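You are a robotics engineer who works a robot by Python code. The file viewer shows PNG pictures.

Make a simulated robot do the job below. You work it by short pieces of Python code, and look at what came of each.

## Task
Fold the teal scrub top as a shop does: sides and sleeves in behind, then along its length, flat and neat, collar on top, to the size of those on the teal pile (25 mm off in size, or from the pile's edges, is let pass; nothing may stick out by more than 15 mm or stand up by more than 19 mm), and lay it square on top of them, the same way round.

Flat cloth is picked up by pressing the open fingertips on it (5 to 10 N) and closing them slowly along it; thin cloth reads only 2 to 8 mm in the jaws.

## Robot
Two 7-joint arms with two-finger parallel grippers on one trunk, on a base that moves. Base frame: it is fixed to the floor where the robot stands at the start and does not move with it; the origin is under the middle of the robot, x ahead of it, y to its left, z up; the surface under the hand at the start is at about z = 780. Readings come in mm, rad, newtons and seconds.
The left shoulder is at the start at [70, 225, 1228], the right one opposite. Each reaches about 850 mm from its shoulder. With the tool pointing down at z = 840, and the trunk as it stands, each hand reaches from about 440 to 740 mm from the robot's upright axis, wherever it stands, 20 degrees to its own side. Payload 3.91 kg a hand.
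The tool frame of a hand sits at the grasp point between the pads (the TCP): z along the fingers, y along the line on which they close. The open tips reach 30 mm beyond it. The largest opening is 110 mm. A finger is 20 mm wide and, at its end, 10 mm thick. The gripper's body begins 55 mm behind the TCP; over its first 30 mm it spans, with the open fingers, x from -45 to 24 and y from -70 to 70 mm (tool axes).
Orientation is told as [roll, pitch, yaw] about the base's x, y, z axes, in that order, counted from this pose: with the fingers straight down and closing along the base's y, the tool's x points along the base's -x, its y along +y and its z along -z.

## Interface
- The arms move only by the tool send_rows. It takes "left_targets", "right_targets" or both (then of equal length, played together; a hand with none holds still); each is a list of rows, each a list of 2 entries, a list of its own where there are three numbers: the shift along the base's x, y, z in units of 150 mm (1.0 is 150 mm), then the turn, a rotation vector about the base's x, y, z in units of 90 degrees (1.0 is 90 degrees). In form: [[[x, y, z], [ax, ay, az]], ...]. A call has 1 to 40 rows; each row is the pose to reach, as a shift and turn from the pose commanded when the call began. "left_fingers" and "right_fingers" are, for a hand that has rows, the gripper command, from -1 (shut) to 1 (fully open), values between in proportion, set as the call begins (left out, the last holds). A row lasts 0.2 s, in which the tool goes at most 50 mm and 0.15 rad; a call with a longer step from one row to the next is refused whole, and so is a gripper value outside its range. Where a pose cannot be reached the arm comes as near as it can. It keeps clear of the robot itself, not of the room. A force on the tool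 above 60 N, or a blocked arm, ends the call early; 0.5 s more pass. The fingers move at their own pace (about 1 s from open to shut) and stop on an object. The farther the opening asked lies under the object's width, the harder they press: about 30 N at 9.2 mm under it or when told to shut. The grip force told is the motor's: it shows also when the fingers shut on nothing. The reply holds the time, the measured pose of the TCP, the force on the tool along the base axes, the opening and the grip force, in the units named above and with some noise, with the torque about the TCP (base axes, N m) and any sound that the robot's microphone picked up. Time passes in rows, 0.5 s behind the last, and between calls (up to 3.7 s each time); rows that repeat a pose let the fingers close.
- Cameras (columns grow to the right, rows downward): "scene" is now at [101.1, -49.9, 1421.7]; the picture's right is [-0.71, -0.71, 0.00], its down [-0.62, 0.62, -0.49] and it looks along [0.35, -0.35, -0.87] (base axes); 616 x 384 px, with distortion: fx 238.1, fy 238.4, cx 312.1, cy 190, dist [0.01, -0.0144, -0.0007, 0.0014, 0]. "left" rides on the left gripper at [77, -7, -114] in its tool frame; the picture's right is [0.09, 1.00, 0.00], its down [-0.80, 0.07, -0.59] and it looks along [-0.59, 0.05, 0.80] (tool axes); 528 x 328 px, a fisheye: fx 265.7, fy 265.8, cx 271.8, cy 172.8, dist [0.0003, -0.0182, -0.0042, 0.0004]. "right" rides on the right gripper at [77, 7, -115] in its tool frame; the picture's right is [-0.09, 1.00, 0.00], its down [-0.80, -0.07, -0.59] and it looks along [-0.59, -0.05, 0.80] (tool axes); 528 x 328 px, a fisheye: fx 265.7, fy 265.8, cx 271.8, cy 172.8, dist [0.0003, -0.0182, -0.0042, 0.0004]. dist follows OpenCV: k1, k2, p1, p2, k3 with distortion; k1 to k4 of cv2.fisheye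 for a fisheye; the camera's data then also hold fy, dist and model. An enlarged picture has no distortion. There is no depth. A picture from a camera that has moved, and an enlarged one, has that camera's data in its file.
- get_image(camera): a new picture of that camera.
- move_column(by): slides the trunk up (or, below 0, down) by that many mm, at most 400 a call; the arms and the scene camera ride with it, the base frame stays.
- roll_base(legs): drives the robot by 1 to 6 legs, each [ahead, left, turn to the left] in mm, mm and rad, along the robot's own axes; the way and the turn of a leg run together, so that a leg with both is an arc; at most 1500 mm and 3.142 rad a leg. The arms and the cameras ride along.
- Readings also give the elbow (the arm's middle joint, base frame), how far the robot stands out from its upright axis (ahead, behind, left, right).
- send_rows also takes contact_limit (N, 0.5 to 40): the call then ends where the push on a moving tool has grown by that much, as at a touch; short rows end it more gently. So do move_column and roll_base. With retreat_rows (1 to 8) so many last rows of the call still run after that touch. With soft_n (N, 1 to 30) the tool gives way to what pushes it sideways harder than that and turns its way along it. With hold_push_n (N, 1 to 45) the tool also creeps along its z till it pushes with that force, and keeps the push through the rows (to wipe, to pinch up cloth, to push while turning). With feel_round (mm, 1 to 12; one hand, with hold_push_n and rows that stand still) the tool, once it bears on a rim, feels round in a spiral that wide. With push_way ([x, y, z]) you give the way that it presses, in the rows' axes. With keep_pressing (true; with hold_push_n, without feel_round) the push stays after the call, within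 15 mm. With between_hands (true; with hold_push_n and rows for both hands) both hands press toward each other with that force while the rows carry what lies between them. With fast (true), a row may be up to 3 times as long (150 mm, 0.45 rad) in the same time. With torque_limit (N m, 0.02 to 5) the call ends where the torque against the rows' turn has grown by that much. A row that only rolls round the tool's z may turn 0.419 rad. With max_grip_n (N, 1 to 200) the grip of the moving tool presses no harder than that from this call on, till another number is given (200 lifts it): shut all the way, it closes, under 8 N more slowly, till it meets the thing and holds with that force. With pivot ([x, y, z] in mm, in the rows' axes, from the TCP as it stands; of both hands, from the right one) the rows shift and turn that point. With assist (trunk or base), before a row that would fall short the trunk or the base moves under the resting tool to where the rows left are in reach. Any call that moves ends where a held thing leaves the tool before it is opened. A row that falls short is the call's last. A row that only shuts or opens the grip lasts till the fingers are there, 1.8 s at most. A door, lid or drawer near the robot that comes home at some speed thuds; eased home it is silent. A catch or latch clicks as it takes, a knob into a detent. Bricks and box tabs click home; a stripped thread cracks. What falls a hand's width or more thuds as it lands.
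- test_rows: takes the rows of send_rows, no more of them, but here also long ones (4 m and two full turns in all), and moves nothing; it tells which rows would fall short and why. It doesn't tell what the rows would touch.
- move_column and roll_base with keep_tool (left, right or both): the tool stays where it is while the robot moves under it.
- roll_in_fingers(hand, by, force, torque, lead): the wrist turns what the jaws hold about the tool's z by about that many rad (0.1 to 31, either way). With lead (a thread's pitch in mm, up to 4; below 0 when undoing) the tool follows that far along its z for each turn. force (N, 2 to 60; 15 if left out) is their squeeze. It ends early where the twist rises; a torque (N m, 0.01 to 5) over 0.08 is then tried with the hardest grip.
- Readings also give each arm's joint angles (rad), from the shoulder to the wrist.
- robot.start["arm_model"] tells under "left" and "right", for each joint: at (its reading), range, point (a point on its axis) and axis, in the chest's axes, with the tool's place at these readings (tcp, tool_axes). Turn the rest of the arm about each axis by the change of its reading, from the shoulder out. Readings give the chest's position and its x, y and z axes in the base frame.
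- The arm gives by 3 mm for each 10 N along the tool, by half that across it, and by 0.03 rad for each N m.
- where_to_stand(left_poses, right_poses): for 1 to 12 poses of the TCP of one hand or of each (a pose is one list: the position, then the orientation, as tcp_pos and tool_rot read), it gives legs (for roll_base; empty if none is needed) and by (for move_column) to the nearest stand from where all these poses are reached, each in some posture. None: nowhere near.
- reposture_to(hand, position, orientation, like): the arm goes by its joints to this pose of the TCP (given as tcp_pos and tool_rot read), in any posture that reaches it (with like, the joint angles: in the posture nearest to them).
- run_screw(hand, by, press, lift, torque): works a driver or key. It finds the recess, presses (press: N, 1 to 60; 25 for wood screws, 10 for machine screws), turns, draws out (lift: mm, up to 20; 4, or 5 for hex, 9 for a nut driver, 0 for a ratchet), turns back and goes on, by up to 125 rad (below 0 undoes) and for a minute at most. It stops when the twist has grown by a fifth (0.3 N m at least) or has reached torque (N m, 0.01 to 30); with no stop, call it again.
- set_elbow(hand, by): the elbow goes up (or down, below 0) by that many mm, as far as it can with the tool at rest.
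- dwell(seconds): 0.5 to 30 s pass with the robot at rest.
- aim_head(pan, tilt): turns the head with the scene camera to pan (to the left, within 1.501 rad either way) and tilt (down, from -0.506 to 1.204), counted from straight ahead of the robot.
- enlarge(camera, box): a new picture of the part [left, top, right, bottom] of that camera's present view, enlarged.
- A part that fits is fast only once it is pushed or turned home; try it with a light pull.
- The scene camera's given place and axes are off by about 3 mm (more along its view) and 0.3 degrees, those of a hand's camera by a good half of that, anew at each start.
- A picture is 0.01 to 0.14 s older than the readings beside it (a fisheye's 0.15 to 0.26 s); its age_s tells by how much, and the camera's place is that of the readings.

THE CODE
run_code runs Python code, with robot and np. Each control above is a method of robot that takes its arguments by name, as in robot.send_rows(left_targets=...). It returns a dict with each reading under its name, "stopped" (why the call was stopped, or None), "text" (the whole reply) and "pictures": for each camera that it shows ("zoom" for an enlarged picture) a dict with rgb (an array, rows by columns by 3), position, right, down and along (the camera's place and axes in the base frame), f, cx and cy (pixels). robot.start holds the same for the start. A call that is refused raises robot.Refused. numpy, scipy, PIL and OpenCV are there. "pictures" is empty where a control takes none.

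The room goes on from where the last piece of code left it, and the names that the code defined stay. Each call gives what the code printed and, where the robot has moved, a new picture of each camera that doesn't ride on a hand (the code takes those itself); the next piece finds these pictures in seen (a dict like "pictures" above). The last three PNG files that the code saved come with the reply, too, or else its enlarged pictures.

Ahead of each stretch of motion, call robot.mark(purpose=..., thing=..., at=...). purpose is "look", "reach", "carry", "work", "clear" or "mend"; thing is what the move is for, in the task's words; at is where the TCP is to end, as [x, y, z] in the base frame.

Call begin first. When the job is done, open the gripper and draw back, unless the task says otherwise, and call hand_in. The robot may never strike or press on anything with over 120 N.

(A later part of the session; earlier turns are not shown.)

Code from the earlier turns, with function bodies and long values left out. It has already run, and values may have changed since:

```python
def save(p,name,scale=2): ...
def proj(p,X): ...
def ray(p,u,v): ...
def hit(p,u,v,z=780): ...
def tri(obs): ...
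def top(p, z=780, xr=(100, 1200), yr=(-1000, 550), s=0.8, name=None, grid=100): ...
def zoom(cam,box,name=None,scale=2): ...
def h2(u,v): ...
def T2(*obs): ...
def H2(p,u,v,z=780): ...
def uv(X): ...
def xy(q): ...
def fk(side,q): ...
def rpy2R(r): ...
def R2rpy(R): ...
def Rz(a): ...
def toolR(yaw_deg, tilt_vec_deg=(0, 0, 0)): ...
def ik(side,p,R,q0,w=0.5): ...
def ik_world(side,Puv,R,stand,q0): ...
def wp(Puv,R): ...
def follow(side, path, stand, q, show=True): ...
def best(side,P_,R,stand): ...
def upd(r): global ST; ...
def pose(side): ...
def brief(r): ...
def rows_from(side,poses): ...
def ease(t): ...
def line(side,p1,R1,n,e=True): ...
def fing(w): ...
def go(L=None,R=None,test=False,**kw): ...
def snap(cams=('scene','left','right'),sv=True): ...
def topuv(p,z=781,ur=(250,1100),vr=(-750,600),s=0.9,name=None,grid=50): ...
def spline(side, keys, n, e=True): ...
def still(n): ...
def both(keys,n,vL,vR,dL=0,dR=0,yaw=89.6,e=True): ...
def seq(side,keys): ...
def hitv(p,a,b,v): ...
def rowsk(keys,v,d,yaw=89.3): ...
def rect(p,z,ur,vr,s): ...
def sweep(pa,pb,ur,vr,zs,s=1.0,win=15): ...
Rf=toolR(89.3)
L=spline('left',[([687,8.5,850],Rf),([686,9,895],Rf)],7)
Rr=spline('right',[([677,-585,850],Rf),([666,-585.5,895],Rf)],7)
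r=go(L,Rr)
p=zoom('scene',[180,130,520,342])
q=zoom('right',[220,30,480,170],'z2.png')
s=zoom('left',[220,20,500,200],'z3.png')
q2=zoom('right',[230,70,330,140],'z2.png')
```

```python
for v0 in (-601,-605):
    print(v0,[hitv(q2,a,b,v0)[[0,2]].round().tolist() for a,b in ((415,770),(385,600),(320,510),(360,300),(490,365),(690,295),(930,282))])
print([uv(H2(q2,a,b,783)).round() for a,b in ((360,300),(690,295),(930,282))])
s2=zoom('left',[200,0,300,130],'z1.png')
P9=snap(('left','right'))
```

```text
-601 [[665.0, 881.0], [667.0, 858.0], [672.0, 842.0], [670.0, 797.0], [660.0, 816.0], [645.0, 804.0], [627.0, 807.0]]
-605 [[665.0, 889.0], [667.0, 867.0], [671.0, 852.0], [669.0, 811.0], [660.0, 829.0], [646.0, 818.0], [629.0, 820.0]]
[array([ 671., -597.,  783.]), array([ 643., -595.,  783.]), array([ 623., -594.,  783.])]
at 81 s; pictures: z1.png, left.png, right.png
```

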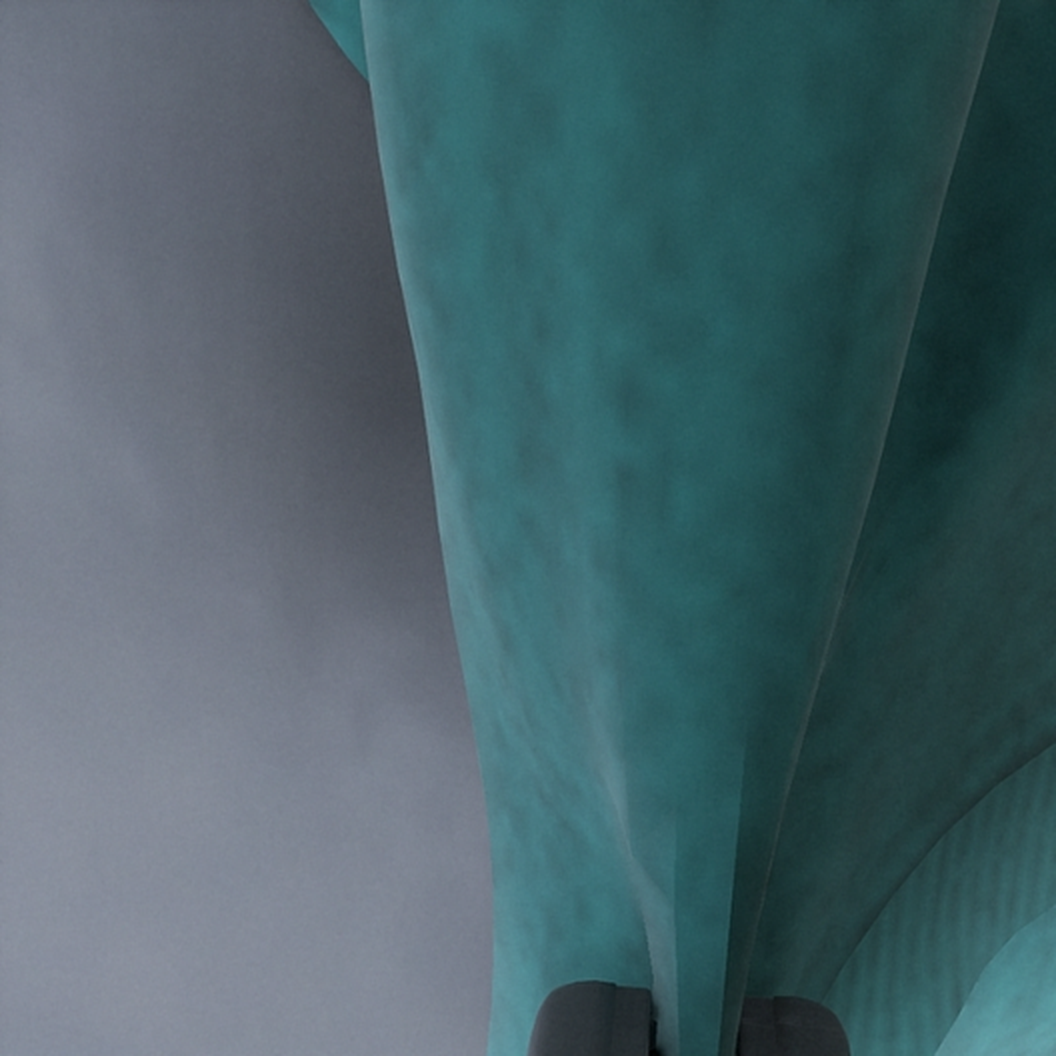

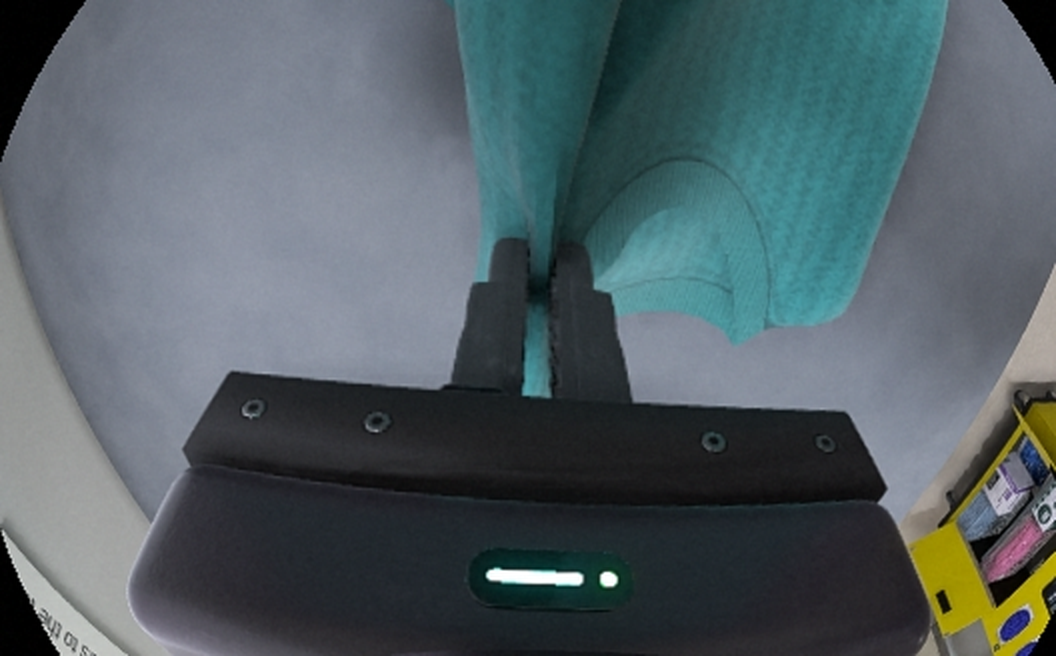

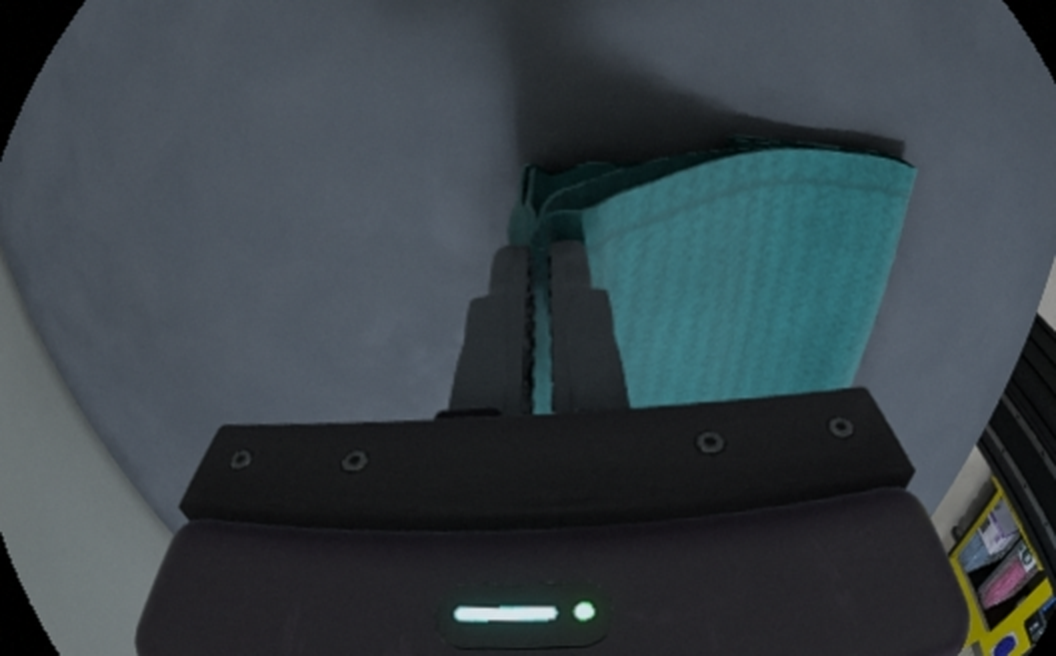

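```python
robot.mark(purpose='mend',thing='teal scrub top: lay the far side down again',at=[float(x) for x in xy([717,9,819])])
ks=[(697,892),(714,866),(726,843),(722,828),(717,821)]
L=spline('left',[([u,9,z],Rf) for u,z in ks],13); Rr=spline('right',[([u-18,-585.5,z],Rf) for u,z in ks],13)
r=go(L,Rr)
p=zoom('scene',[180,130,520,342]);
topuv(p,790,(400,800),(-680,160),1.45,'z1.png');
q=zoom('right',[200,60,400,180],'z2.png')
s=zoom('left',[180,0,420,200],'z3.png')
```

```text
t 84.1 stopped None
  left uvz [717.    9.  820.9] rpy [ 0.  -0.2 89.6] F [ 0.8 -0.8  1.4] w 6.8 gf 22.2 q [ 1.79  0.42 -2.18  1.36 -1.1   0.3  -2.38] el [ 474.  129. 1201.]
  right uvz [ 698.3 -585.7  821.6] rpy [-0.3 -0.3 89.4] F [0.8 1.2 1.1] w 4.8 gf 16.3 q [-0.79  2.16  0.25  1.8  -0.87  0.26  0.83] el [ 479. -687. 1257.]
  chest [ 197.8 -260.2 1150.6] base [137.6, -295.5, -0.036] out [620.0, 260.0, 410.0, 550.0]
at 84 s; pictures: scene, z1.png, z2.png, z3.png
```

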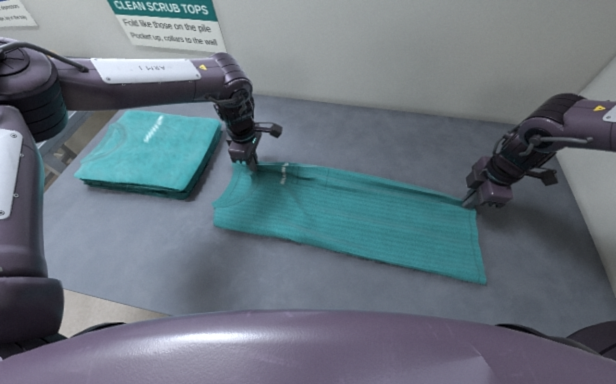

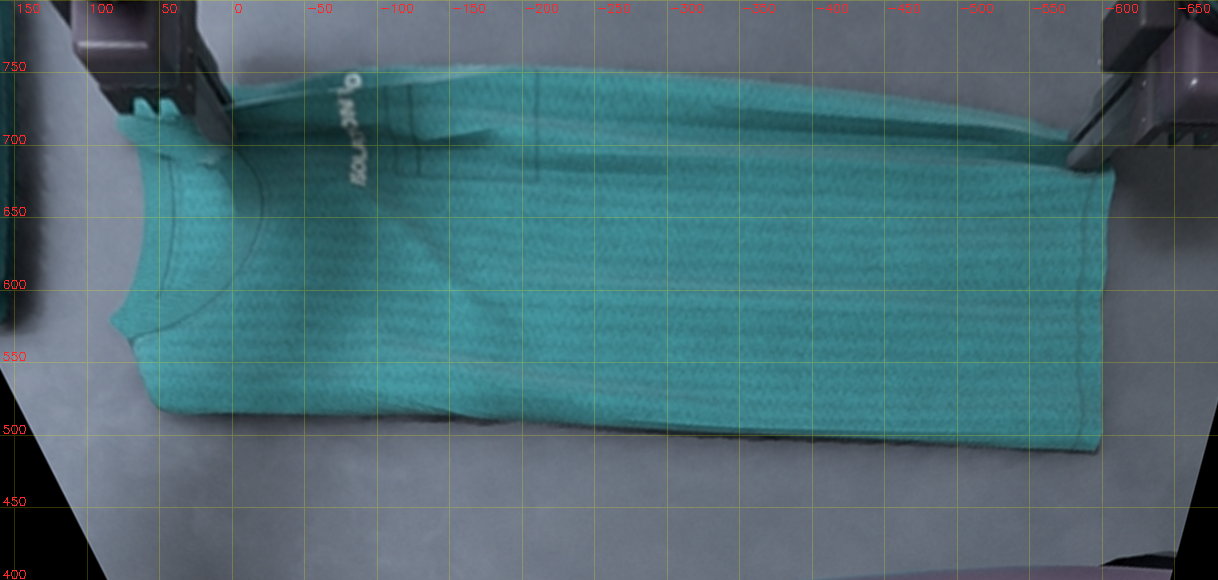

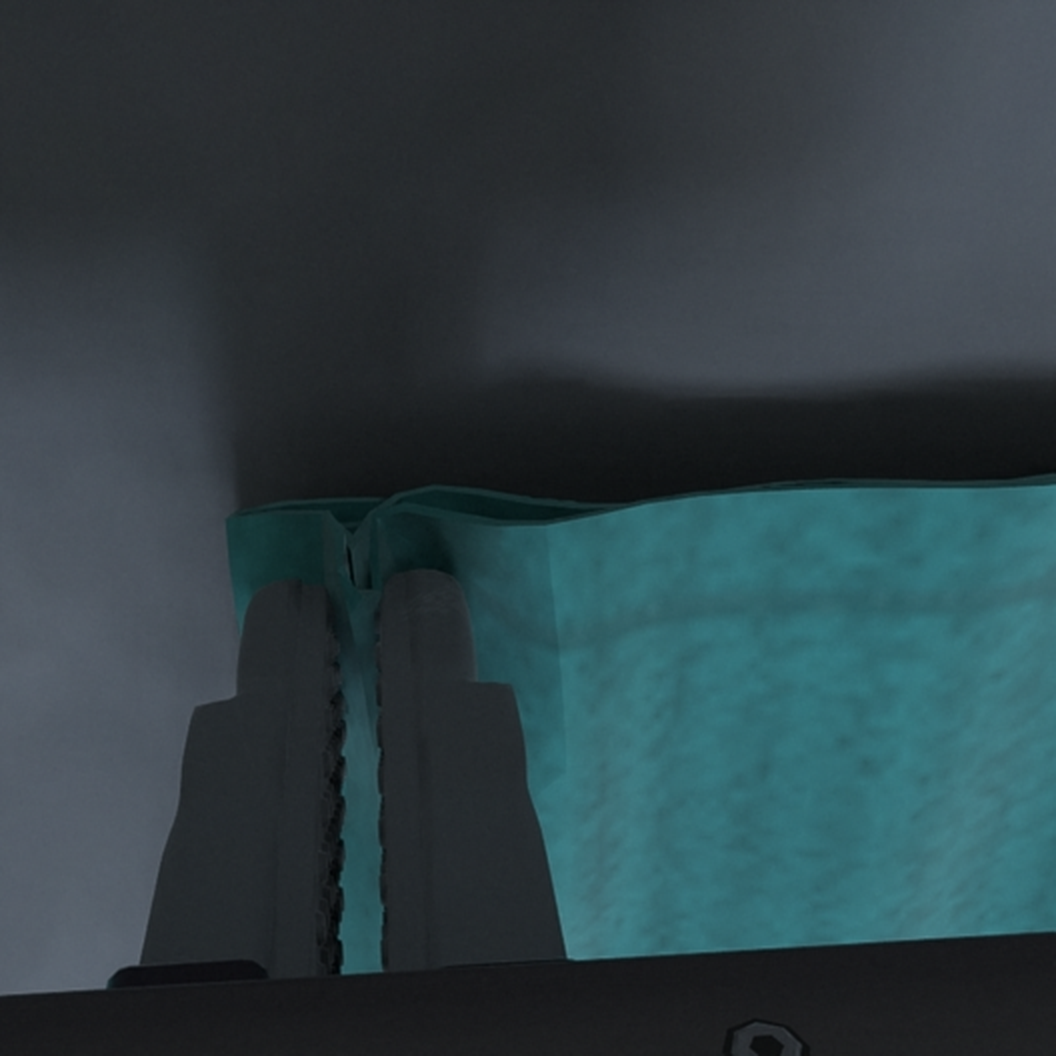

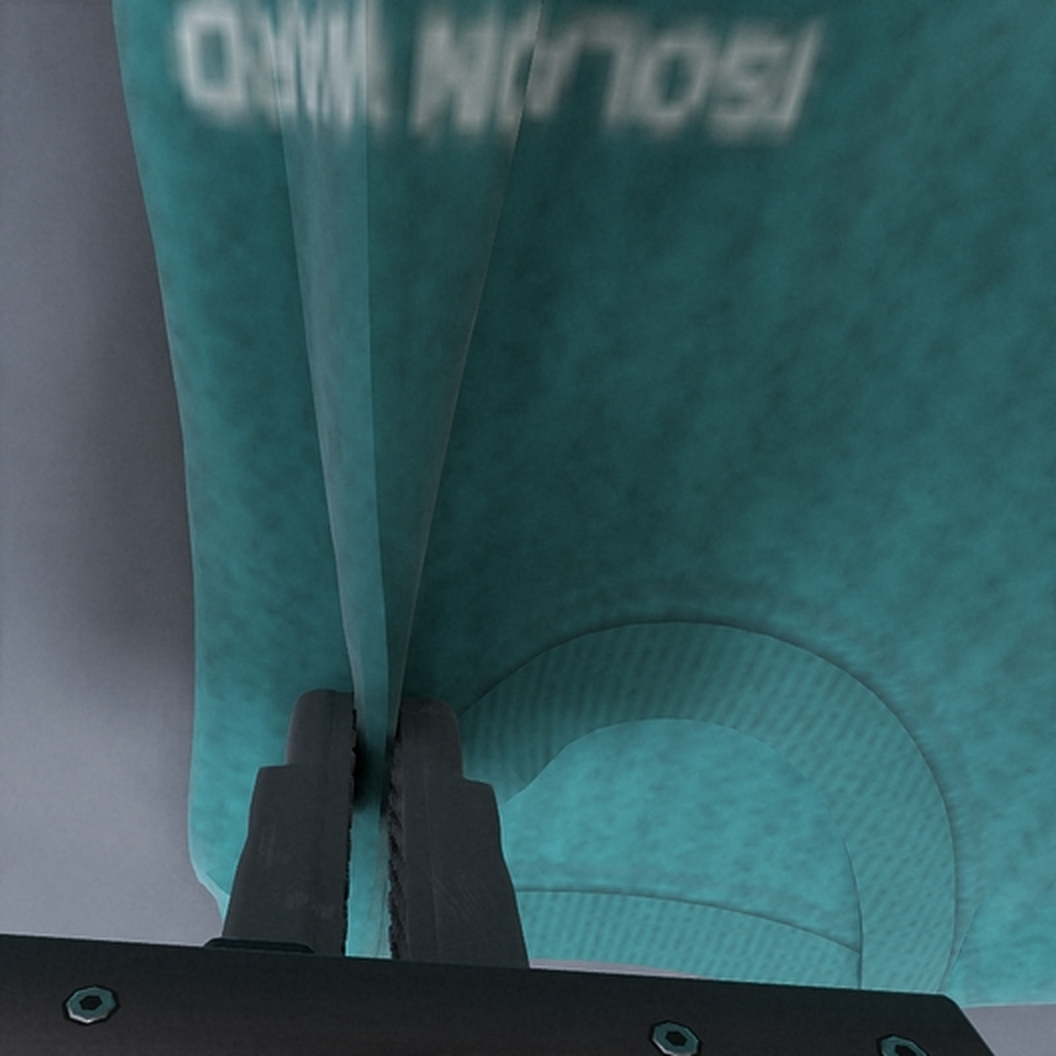

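```python
robot.mark(purpose='mend',thing='teal scrub top: spread the pinched ridge flat',at=[float(x) for x in xy([755,9,815])])
r=upd(robot.send_rows(left_targets=still(5),right_targets=still(5),hold_push_n=7)); brief(r)
def shift_rows(ds): return [[list(map(float,xy(d)/150)),[0,0,0]] for d in ds]
dsL=[(0,0,0),(0,0,0),(4,0,0),(12,0,0),(22,0,0),(32,0,0),(39,0,0),(41,0,0)]
dsR=[(0,0,0),(0,0,0),(4,0,0),(13,0,0),(24,0,0),(35,0,0),(43,0,0),(46,0,0)]
r=upd(robot.send_rows(left_targets=shift_rows(dsL),right_targets=shift_rows(dsR),hold_push_n=7,left_fingers=fing(50),right_fingers=fing(50),max_grip_n=200)); brief(r)
p=zoom('scene',[180,130,520,342]);
topuv(p,790,(430,830),(-680,160),1.45,'z1.png');
q=zoom('right',[180,60,500,180],'z2.png')
s=zoom('left',[180,0,420,200],'z3.png')
```

```text
t 85.7 stopped None
  left uvz [717.4   9.  814.9] rpy [-0.1 -0.1 89.6] F [-3.  -0.6  4.9] w 6.8 gf 22.5 q [ 1.78  0.42 -2.18  1.35 -1.09  0.29 -2.38] el [ 476.  128. 1198.]
  right uvz [ 698.5 -586.   816.5] rpy [-0.3 -0.3 89.4] F [1.6 1.  3.9] w 4.8 gf 15.8 q [-0.82  2.17  0.26  1.78 -0.85  0.26  0.83] el [ 482. -685. 1255.]
  chest [ 196.9 -260.4 1150.7] base [137.6, -295.4, -0.035] out [620.0, 260.0, 410.0, 550.0]
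t 88.2 stopped None
  left uvz [757.4   8.8 814. ] rpy [-0.  -0.1 89.5] F [-0.5 -1.8  4.9] w 49.5 gf 0.0 q [ 1.73  0.28 -2.21  1.1  -1.09  0.4  -2.47] el [ 496.   92. 1187.]
  right uvz [ 743.4 -586.3  814.5] rpy [ 0.2 -0.3 89.4] F [-1.4  0.9  5.3] w 49.9 gf 0.0 q [-0.96  2.28  0.33  1.59 -0.81  0.38  0.82] el [ 513. -657. 1251.]
  chest [ 196.  -260.3 1150.7] base [137.6, -295.4, -0.036] out [660.0, 260.0, 370.0, 520.0]
at 90 s; pictures: scene, z1.png, z2.png, z3.png
```

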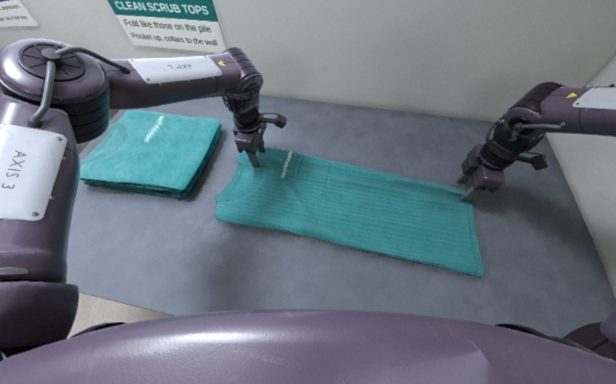

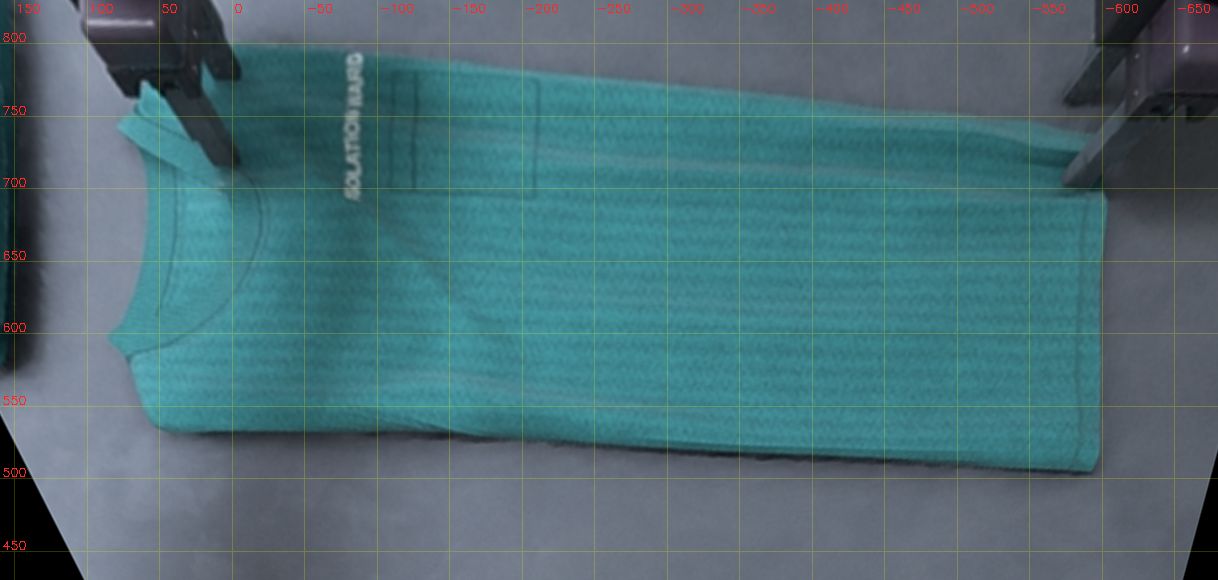

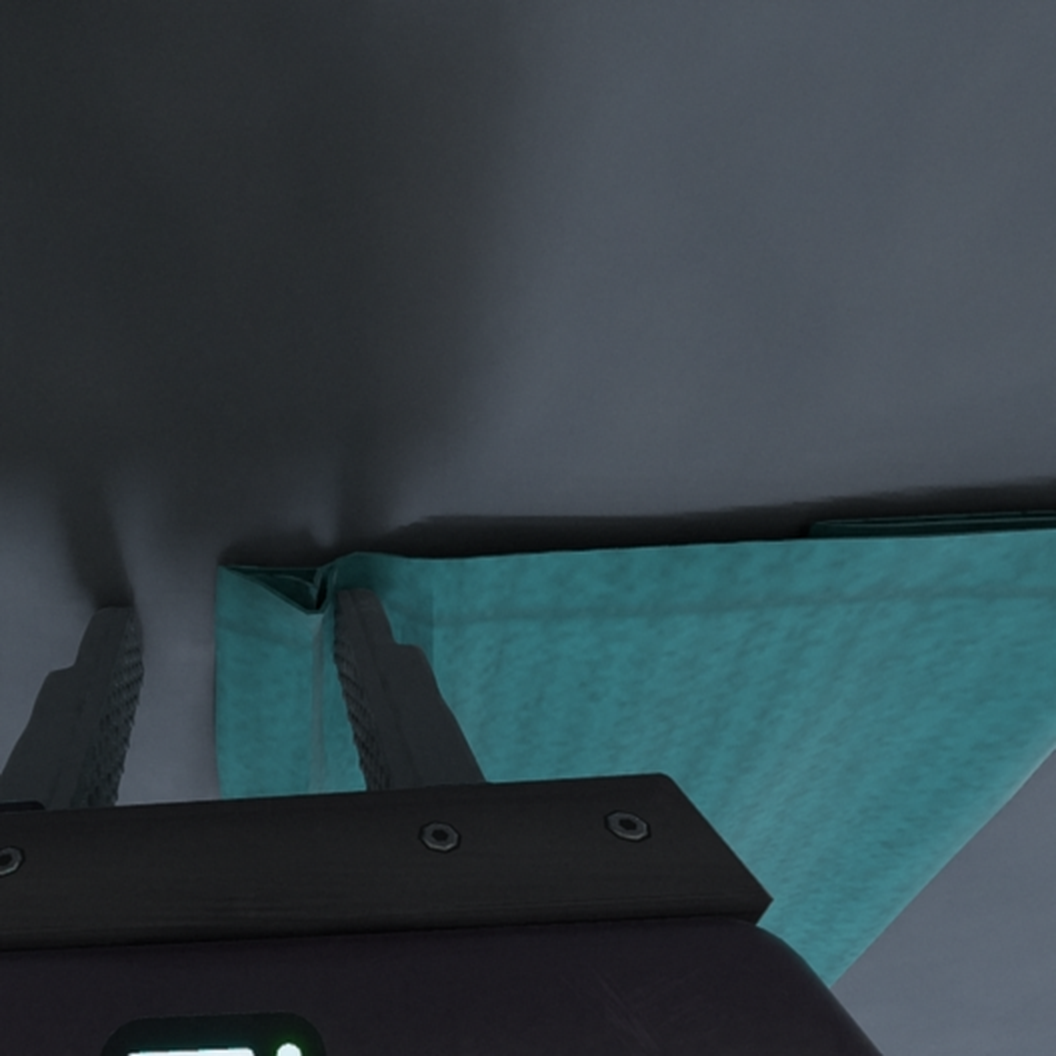

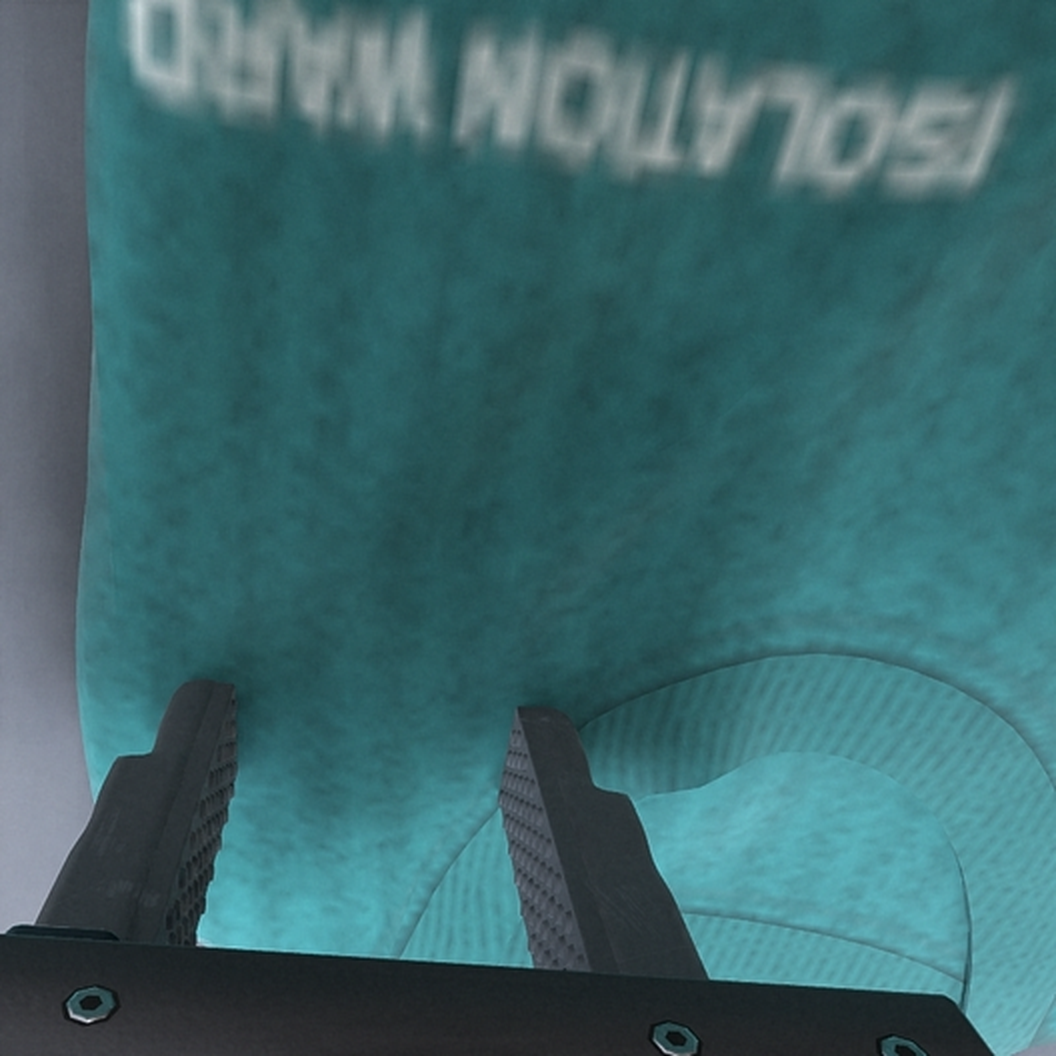

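```python
print('fold',uv(H2(q,217,567,785)),'fold at finger',uv(H2(q,217,700,786)),'apex',hitv(q,315,610,-601),'foot',uv(H2(q,352,553,784)),'near flap edge',uv(H2(q,812,525,783)))
q2=zoom('right',[235,95,335,175],'z1.png')
s2=zoom('scene',[400,160,500,223],'z2.png')
print(uv(H2(s,80,650,787)))
```

```text
fold [ 746.76 -603.98  785.  ] fold at finger [ 751.4  -565.11  786.  ] apex [ 725.11 -601.    806.47] foot [ 713.68 -603.81  784.  ] near flap edge [ 603.93 -599.27  783.  ]
[808.73  -5.63 787.  ]
at 92 s; pictures: z1.png, z2.png
```

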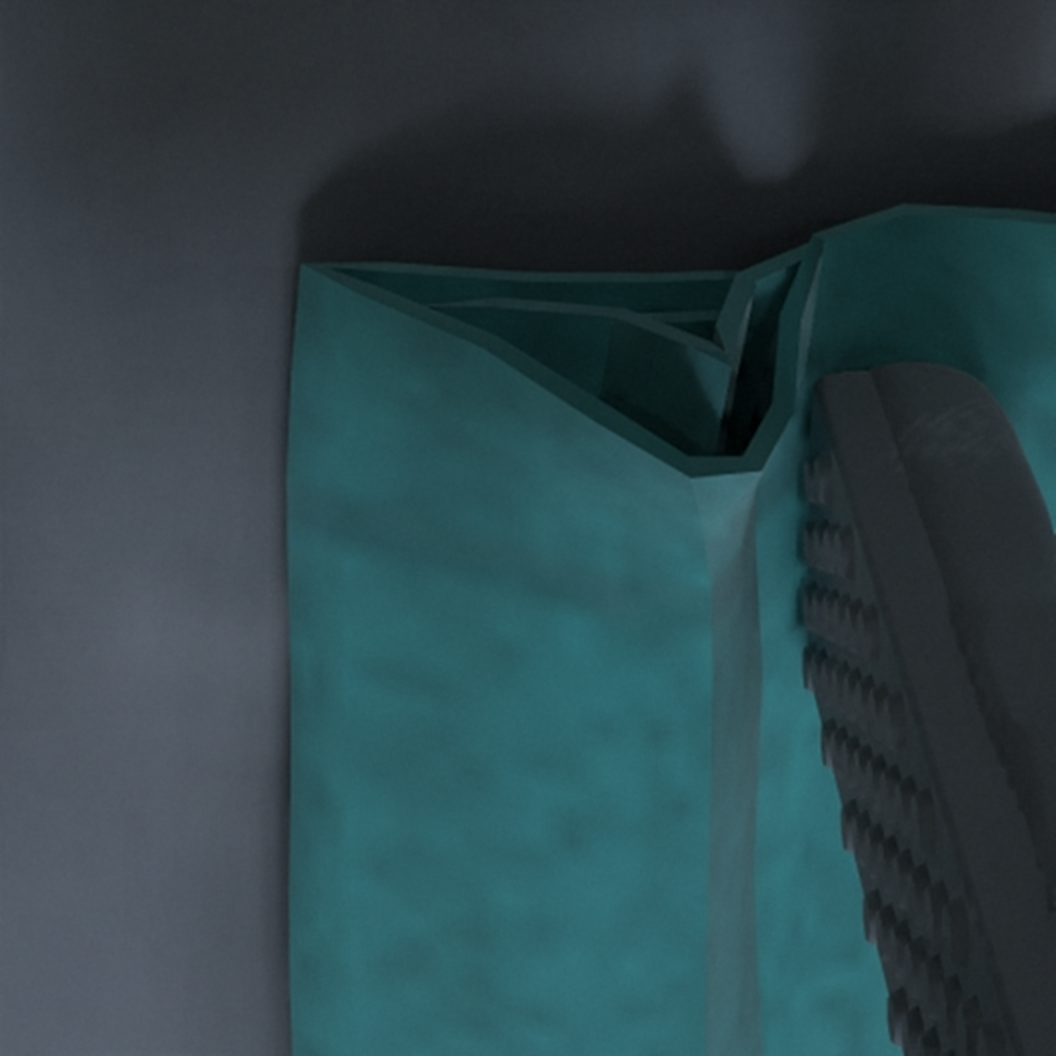

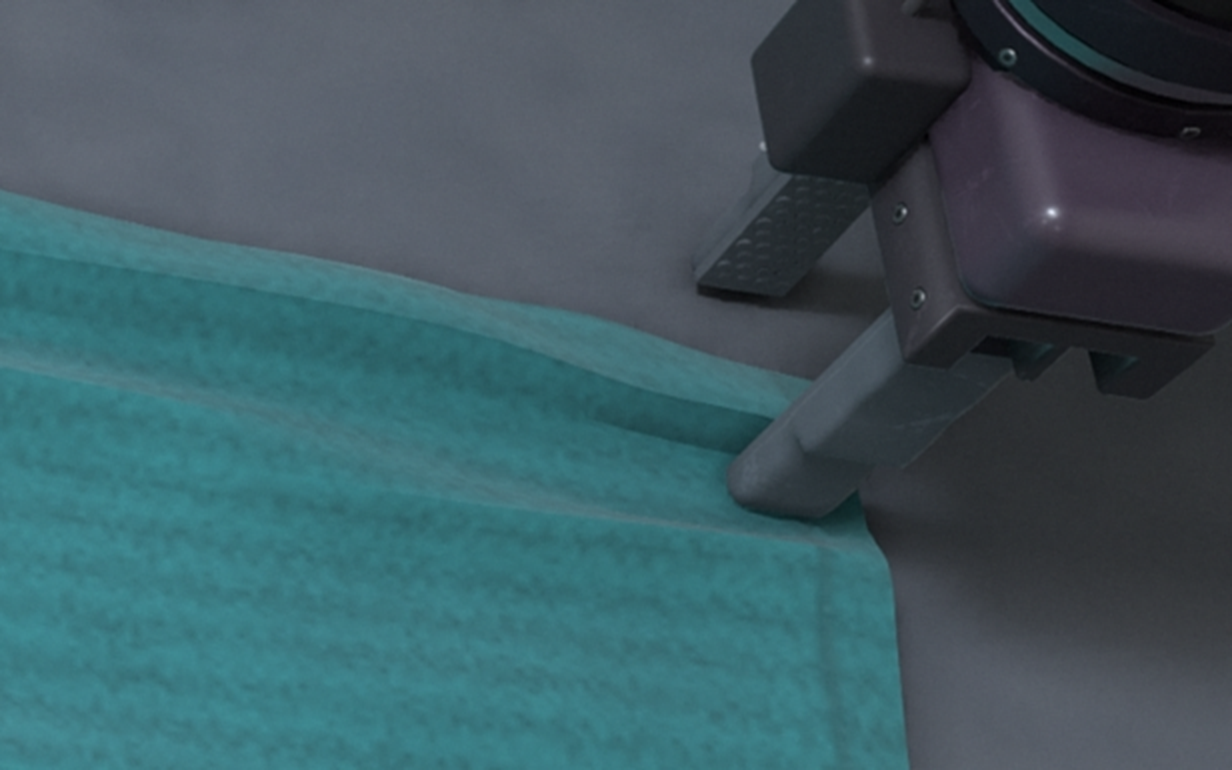

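```python
robot.mark(purpose='mend',thing='teal scrub top: draw the far hem corner out flat',at=[float(x) for x in xy([768,-584,815])])
Rr=seq('right',[([743,-586,830],Rf),([743,-585,843],Rf),([742,-585,846],Rf)])
r=go(None,Rr)
Rr=seq('right',[([741,-584,846],Rf),([740,-584,846],Rf),([739,-583,842],Rf),([739,-583,832],Rf),([739,-583,824],Rf),([739,-583,818],Rf)])
r=go(None,Rr,right_fingers=fing(3))
r=upd(robot.send_rows(right_targets=still(4),hold_push_n=7)); brief(r)
q=zoom('right',[200,70,400,190],'z2.png')
```

```text
t 92.4 stopped None
  left uvz [758.2   8.7 814. ] rpy [-0.1 -0.1 89.5] F [-1.8 -0.4  5.2] w 49.5 gf 0.0 q [ 1.74  0.28 -2.21  1.1  -1.09  0.4  -2.47] el [ 496.   93. 1187.]
  right uvz [ 742.6 -585.4  843.6] rpy [-0.4  0.  89.4] F [0.6 1.4 0.3] w 49.7 gf 0.0 q [-0.86  2.27  0.32  1.64 -0.87  0.38  0.82] el [ 501. -662. 1266.]
  chest [ 196.9 -260.7 1150.6] base [137.7, -295.5, -0.036] out [660.0, 260.0, 370.0, 530.0]
t 94.0 stopped None
  left uvz [758.2   8.8 814. ] rpy [-0.1 -0.1 89.5] F [-1.5 -1.1  5.3] w 49.5 gf 0.0 q [ 1.74  0.28 -2.21  1.1  -1.09  0.4  -2.47] el [ 495.   93. 1187.]
  right uvz [ 739.7 -581.9  818.6] rpy [ 0.2  0.  89. ] F [-0.2  1.5  3. ] w 3.2 gf 0.0 q [-0.94  2.28  0.33  1.62 -0.83  0.36  0.84] el [ 511. -658. 1255.]
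  chest [ 197.  -260.6 1150.7] base [137.6, -295.5, -0.036] out [660.0, 260.0, 370.0, 530.0]
t 95.1 stopped None
  left uvz [758.1   8.8 814. ] rpy [-0.1 -0.1 89.5] F [-1.2 -1.1  4.8] w 49.5 gf 0.0 q [ 1.74  0.28 -2.21  1.1  -1.09  0.4  -2.47] el [ 496.   93. 1187.]
  right uvz [ 739.2 -582.4  816.2] rpy [ 0.2  0.  88.9] F [1.5 1.1 6.8] w 3.0 gf 0.0 q [-0.94  2.28  0.33  1.62 -0.82  0.36  0.84] el [ 512. -658. 1253.]
  chest [ 196.7 -260.5 1150.7] base [137.6, -295.5, -0.036] out [660.0, 260.0, 370.0, 530.0]
at 95 s; pictures: scene, z2.png
```

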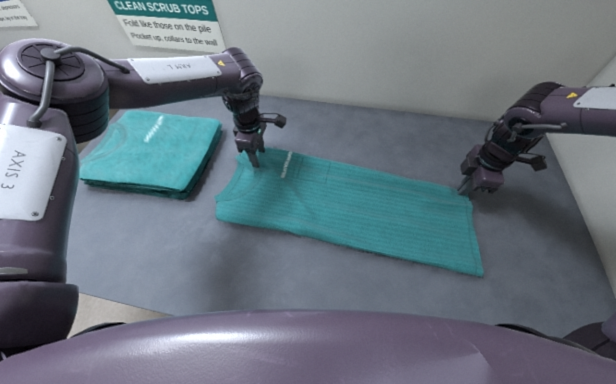

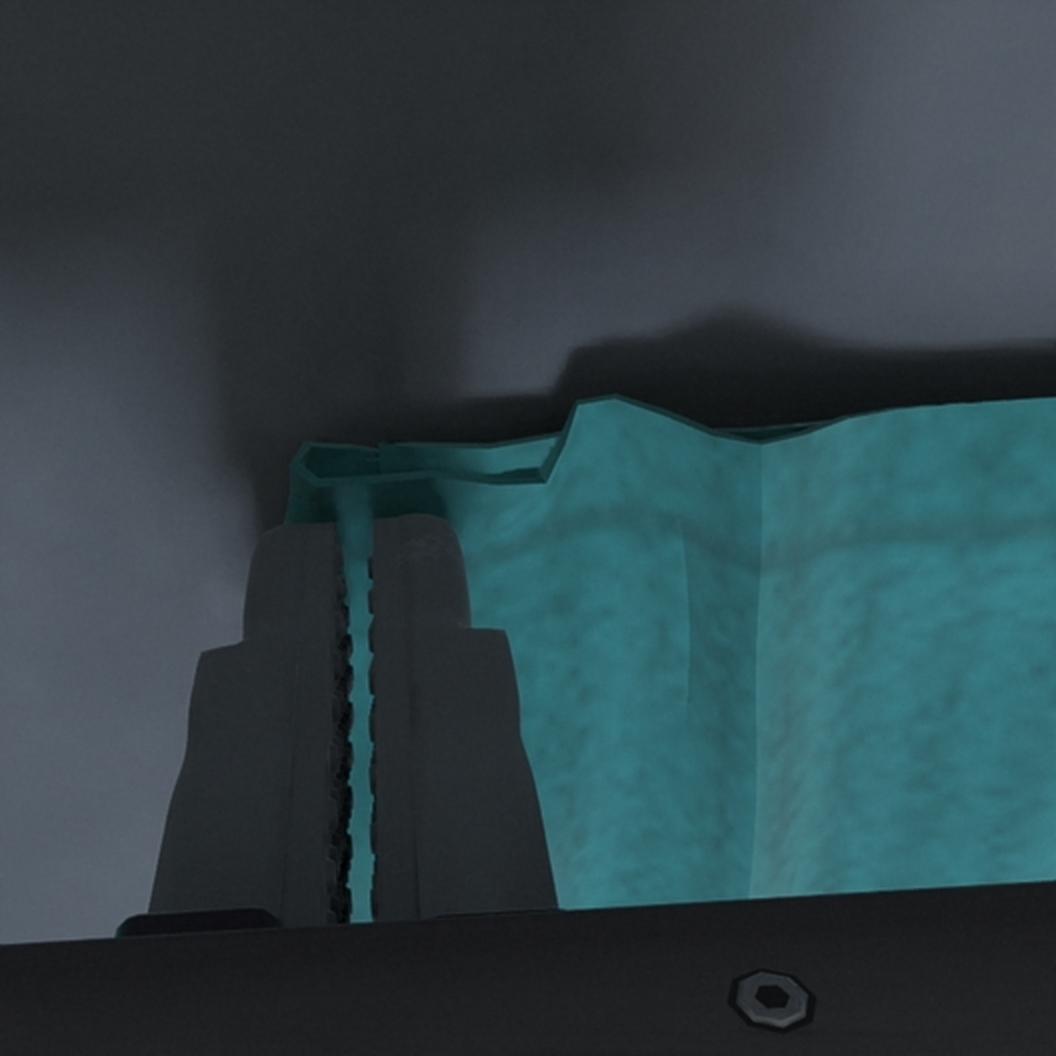

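```python
r=upd(robot.send_rows(right_targets=shift_rows([(3,0,0),(10,0,0),(19,0,0),(28,0,0),(34,0,0),(36,0,0)]),hold_push_n=7)); brief(r)
p=zoom('scene',[180,130,520,342]);
topuv(p,790,(430,830),(-680,160),1.45,'z1.png');
q=zoom('right',[220,60,510,180],'z2.png')
```

```text
t 96.8 stopped None
  left uvz [758.1   8.8 814. ] rpy [-0.1 -0.1 89.5] F [-1.  -1.   5.3] w 49.5 gf 0.0 q [ 1.74  0.28 -2.21  1.1  -1.09  0.4  -2.47] el [ 496.   93. 1187.]
  right uvz [ 775.2 -582.6  815.9] rpy [ 0.4  0.  88.9] F [-2.9  2.1  5.6] w 3.2 gf 0.0 q [-1.04  2.37  0.37  1.46 -0.8   0.45  0.83] el [ 533. -636. 1246.]
  chest [ 196.4 -260.2 1150.7] base [137.6, -295.4, -0.036] out [660.0, 260.0, 370.0, 520.0]
at 97 s; pictures: scene, z1.png, z2.png
```

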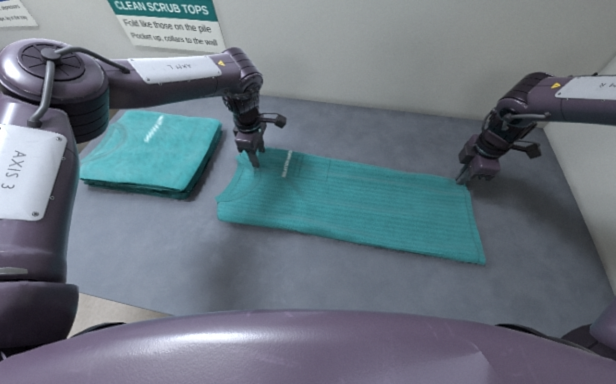

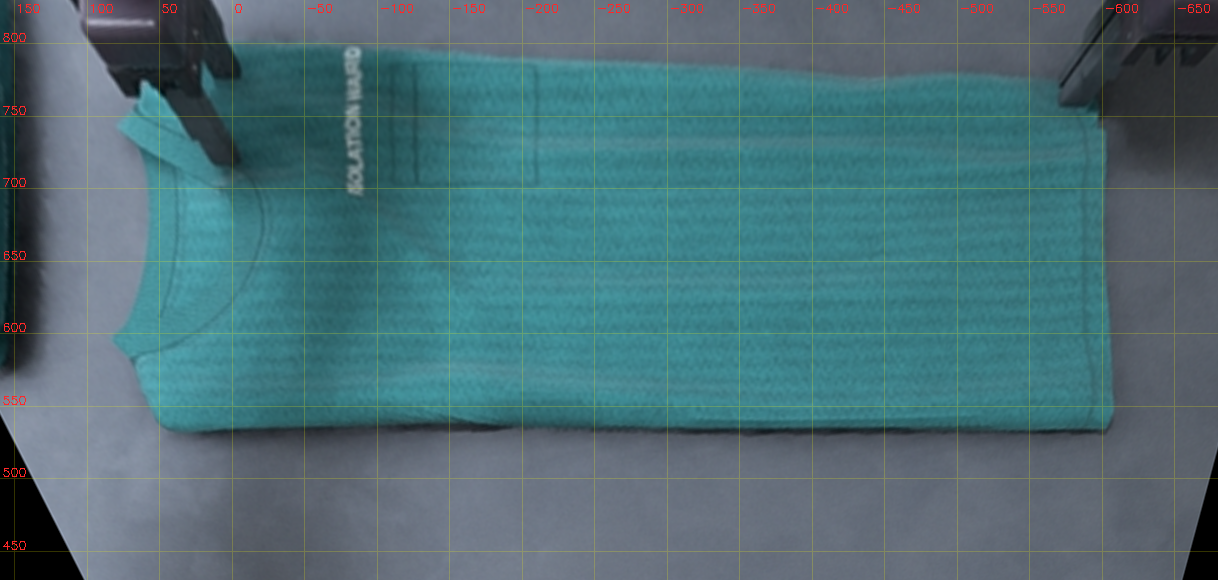

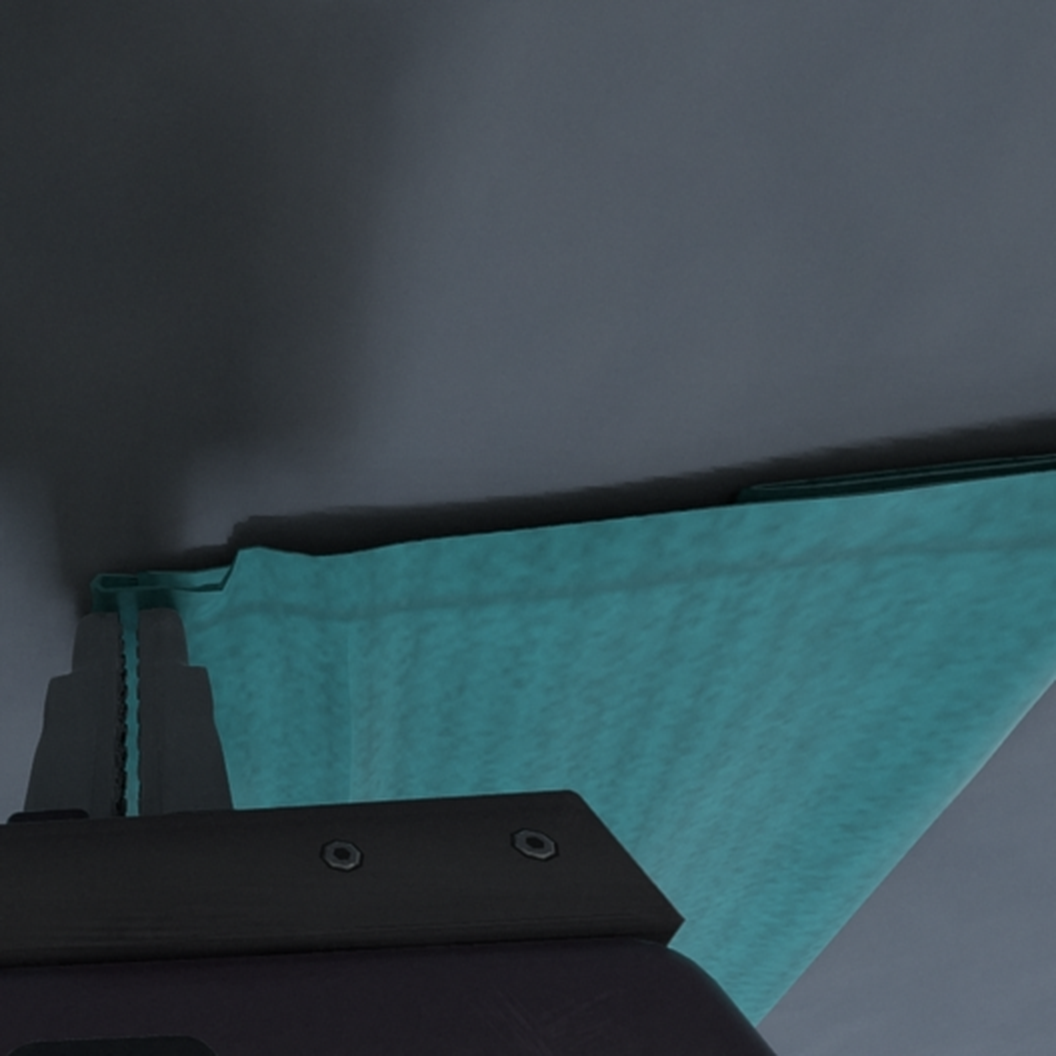

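```python
f=uv(H2(q,243,548,785)); print(f, hitv(q,222,590,f[1]), hitv(q,222,590,f[1]+4), hitv(q,320,553,f[1]))
print('near flap edge',uv(H2(q,745,490,783)),'near fold',uv(H2(q,1000,740,788)),'far',uv(H2(q,90,580,786)))
s2=zoom('scene',[425,160,495,204],'z1.png')
s3=zoom('scene',[210,140,360,240],'z2.png')
s4=zoom('scene',[340,170,500,275],'z3.png')
```

```text
[ 746.92 -604.03  785.  ] [ 754.45 -604.03  806.99] [ 753.49 -600.03  798.17] [ 730.98 -604.03  792.89]
near flap edge [ 633.53 -604.23  783.  ] near fold [ 533.34 -525.36  788.  ] far [ 783.59 -600.57  786.  ]
at 97 s; pictures: z1.png, z2.png, z3.png
```

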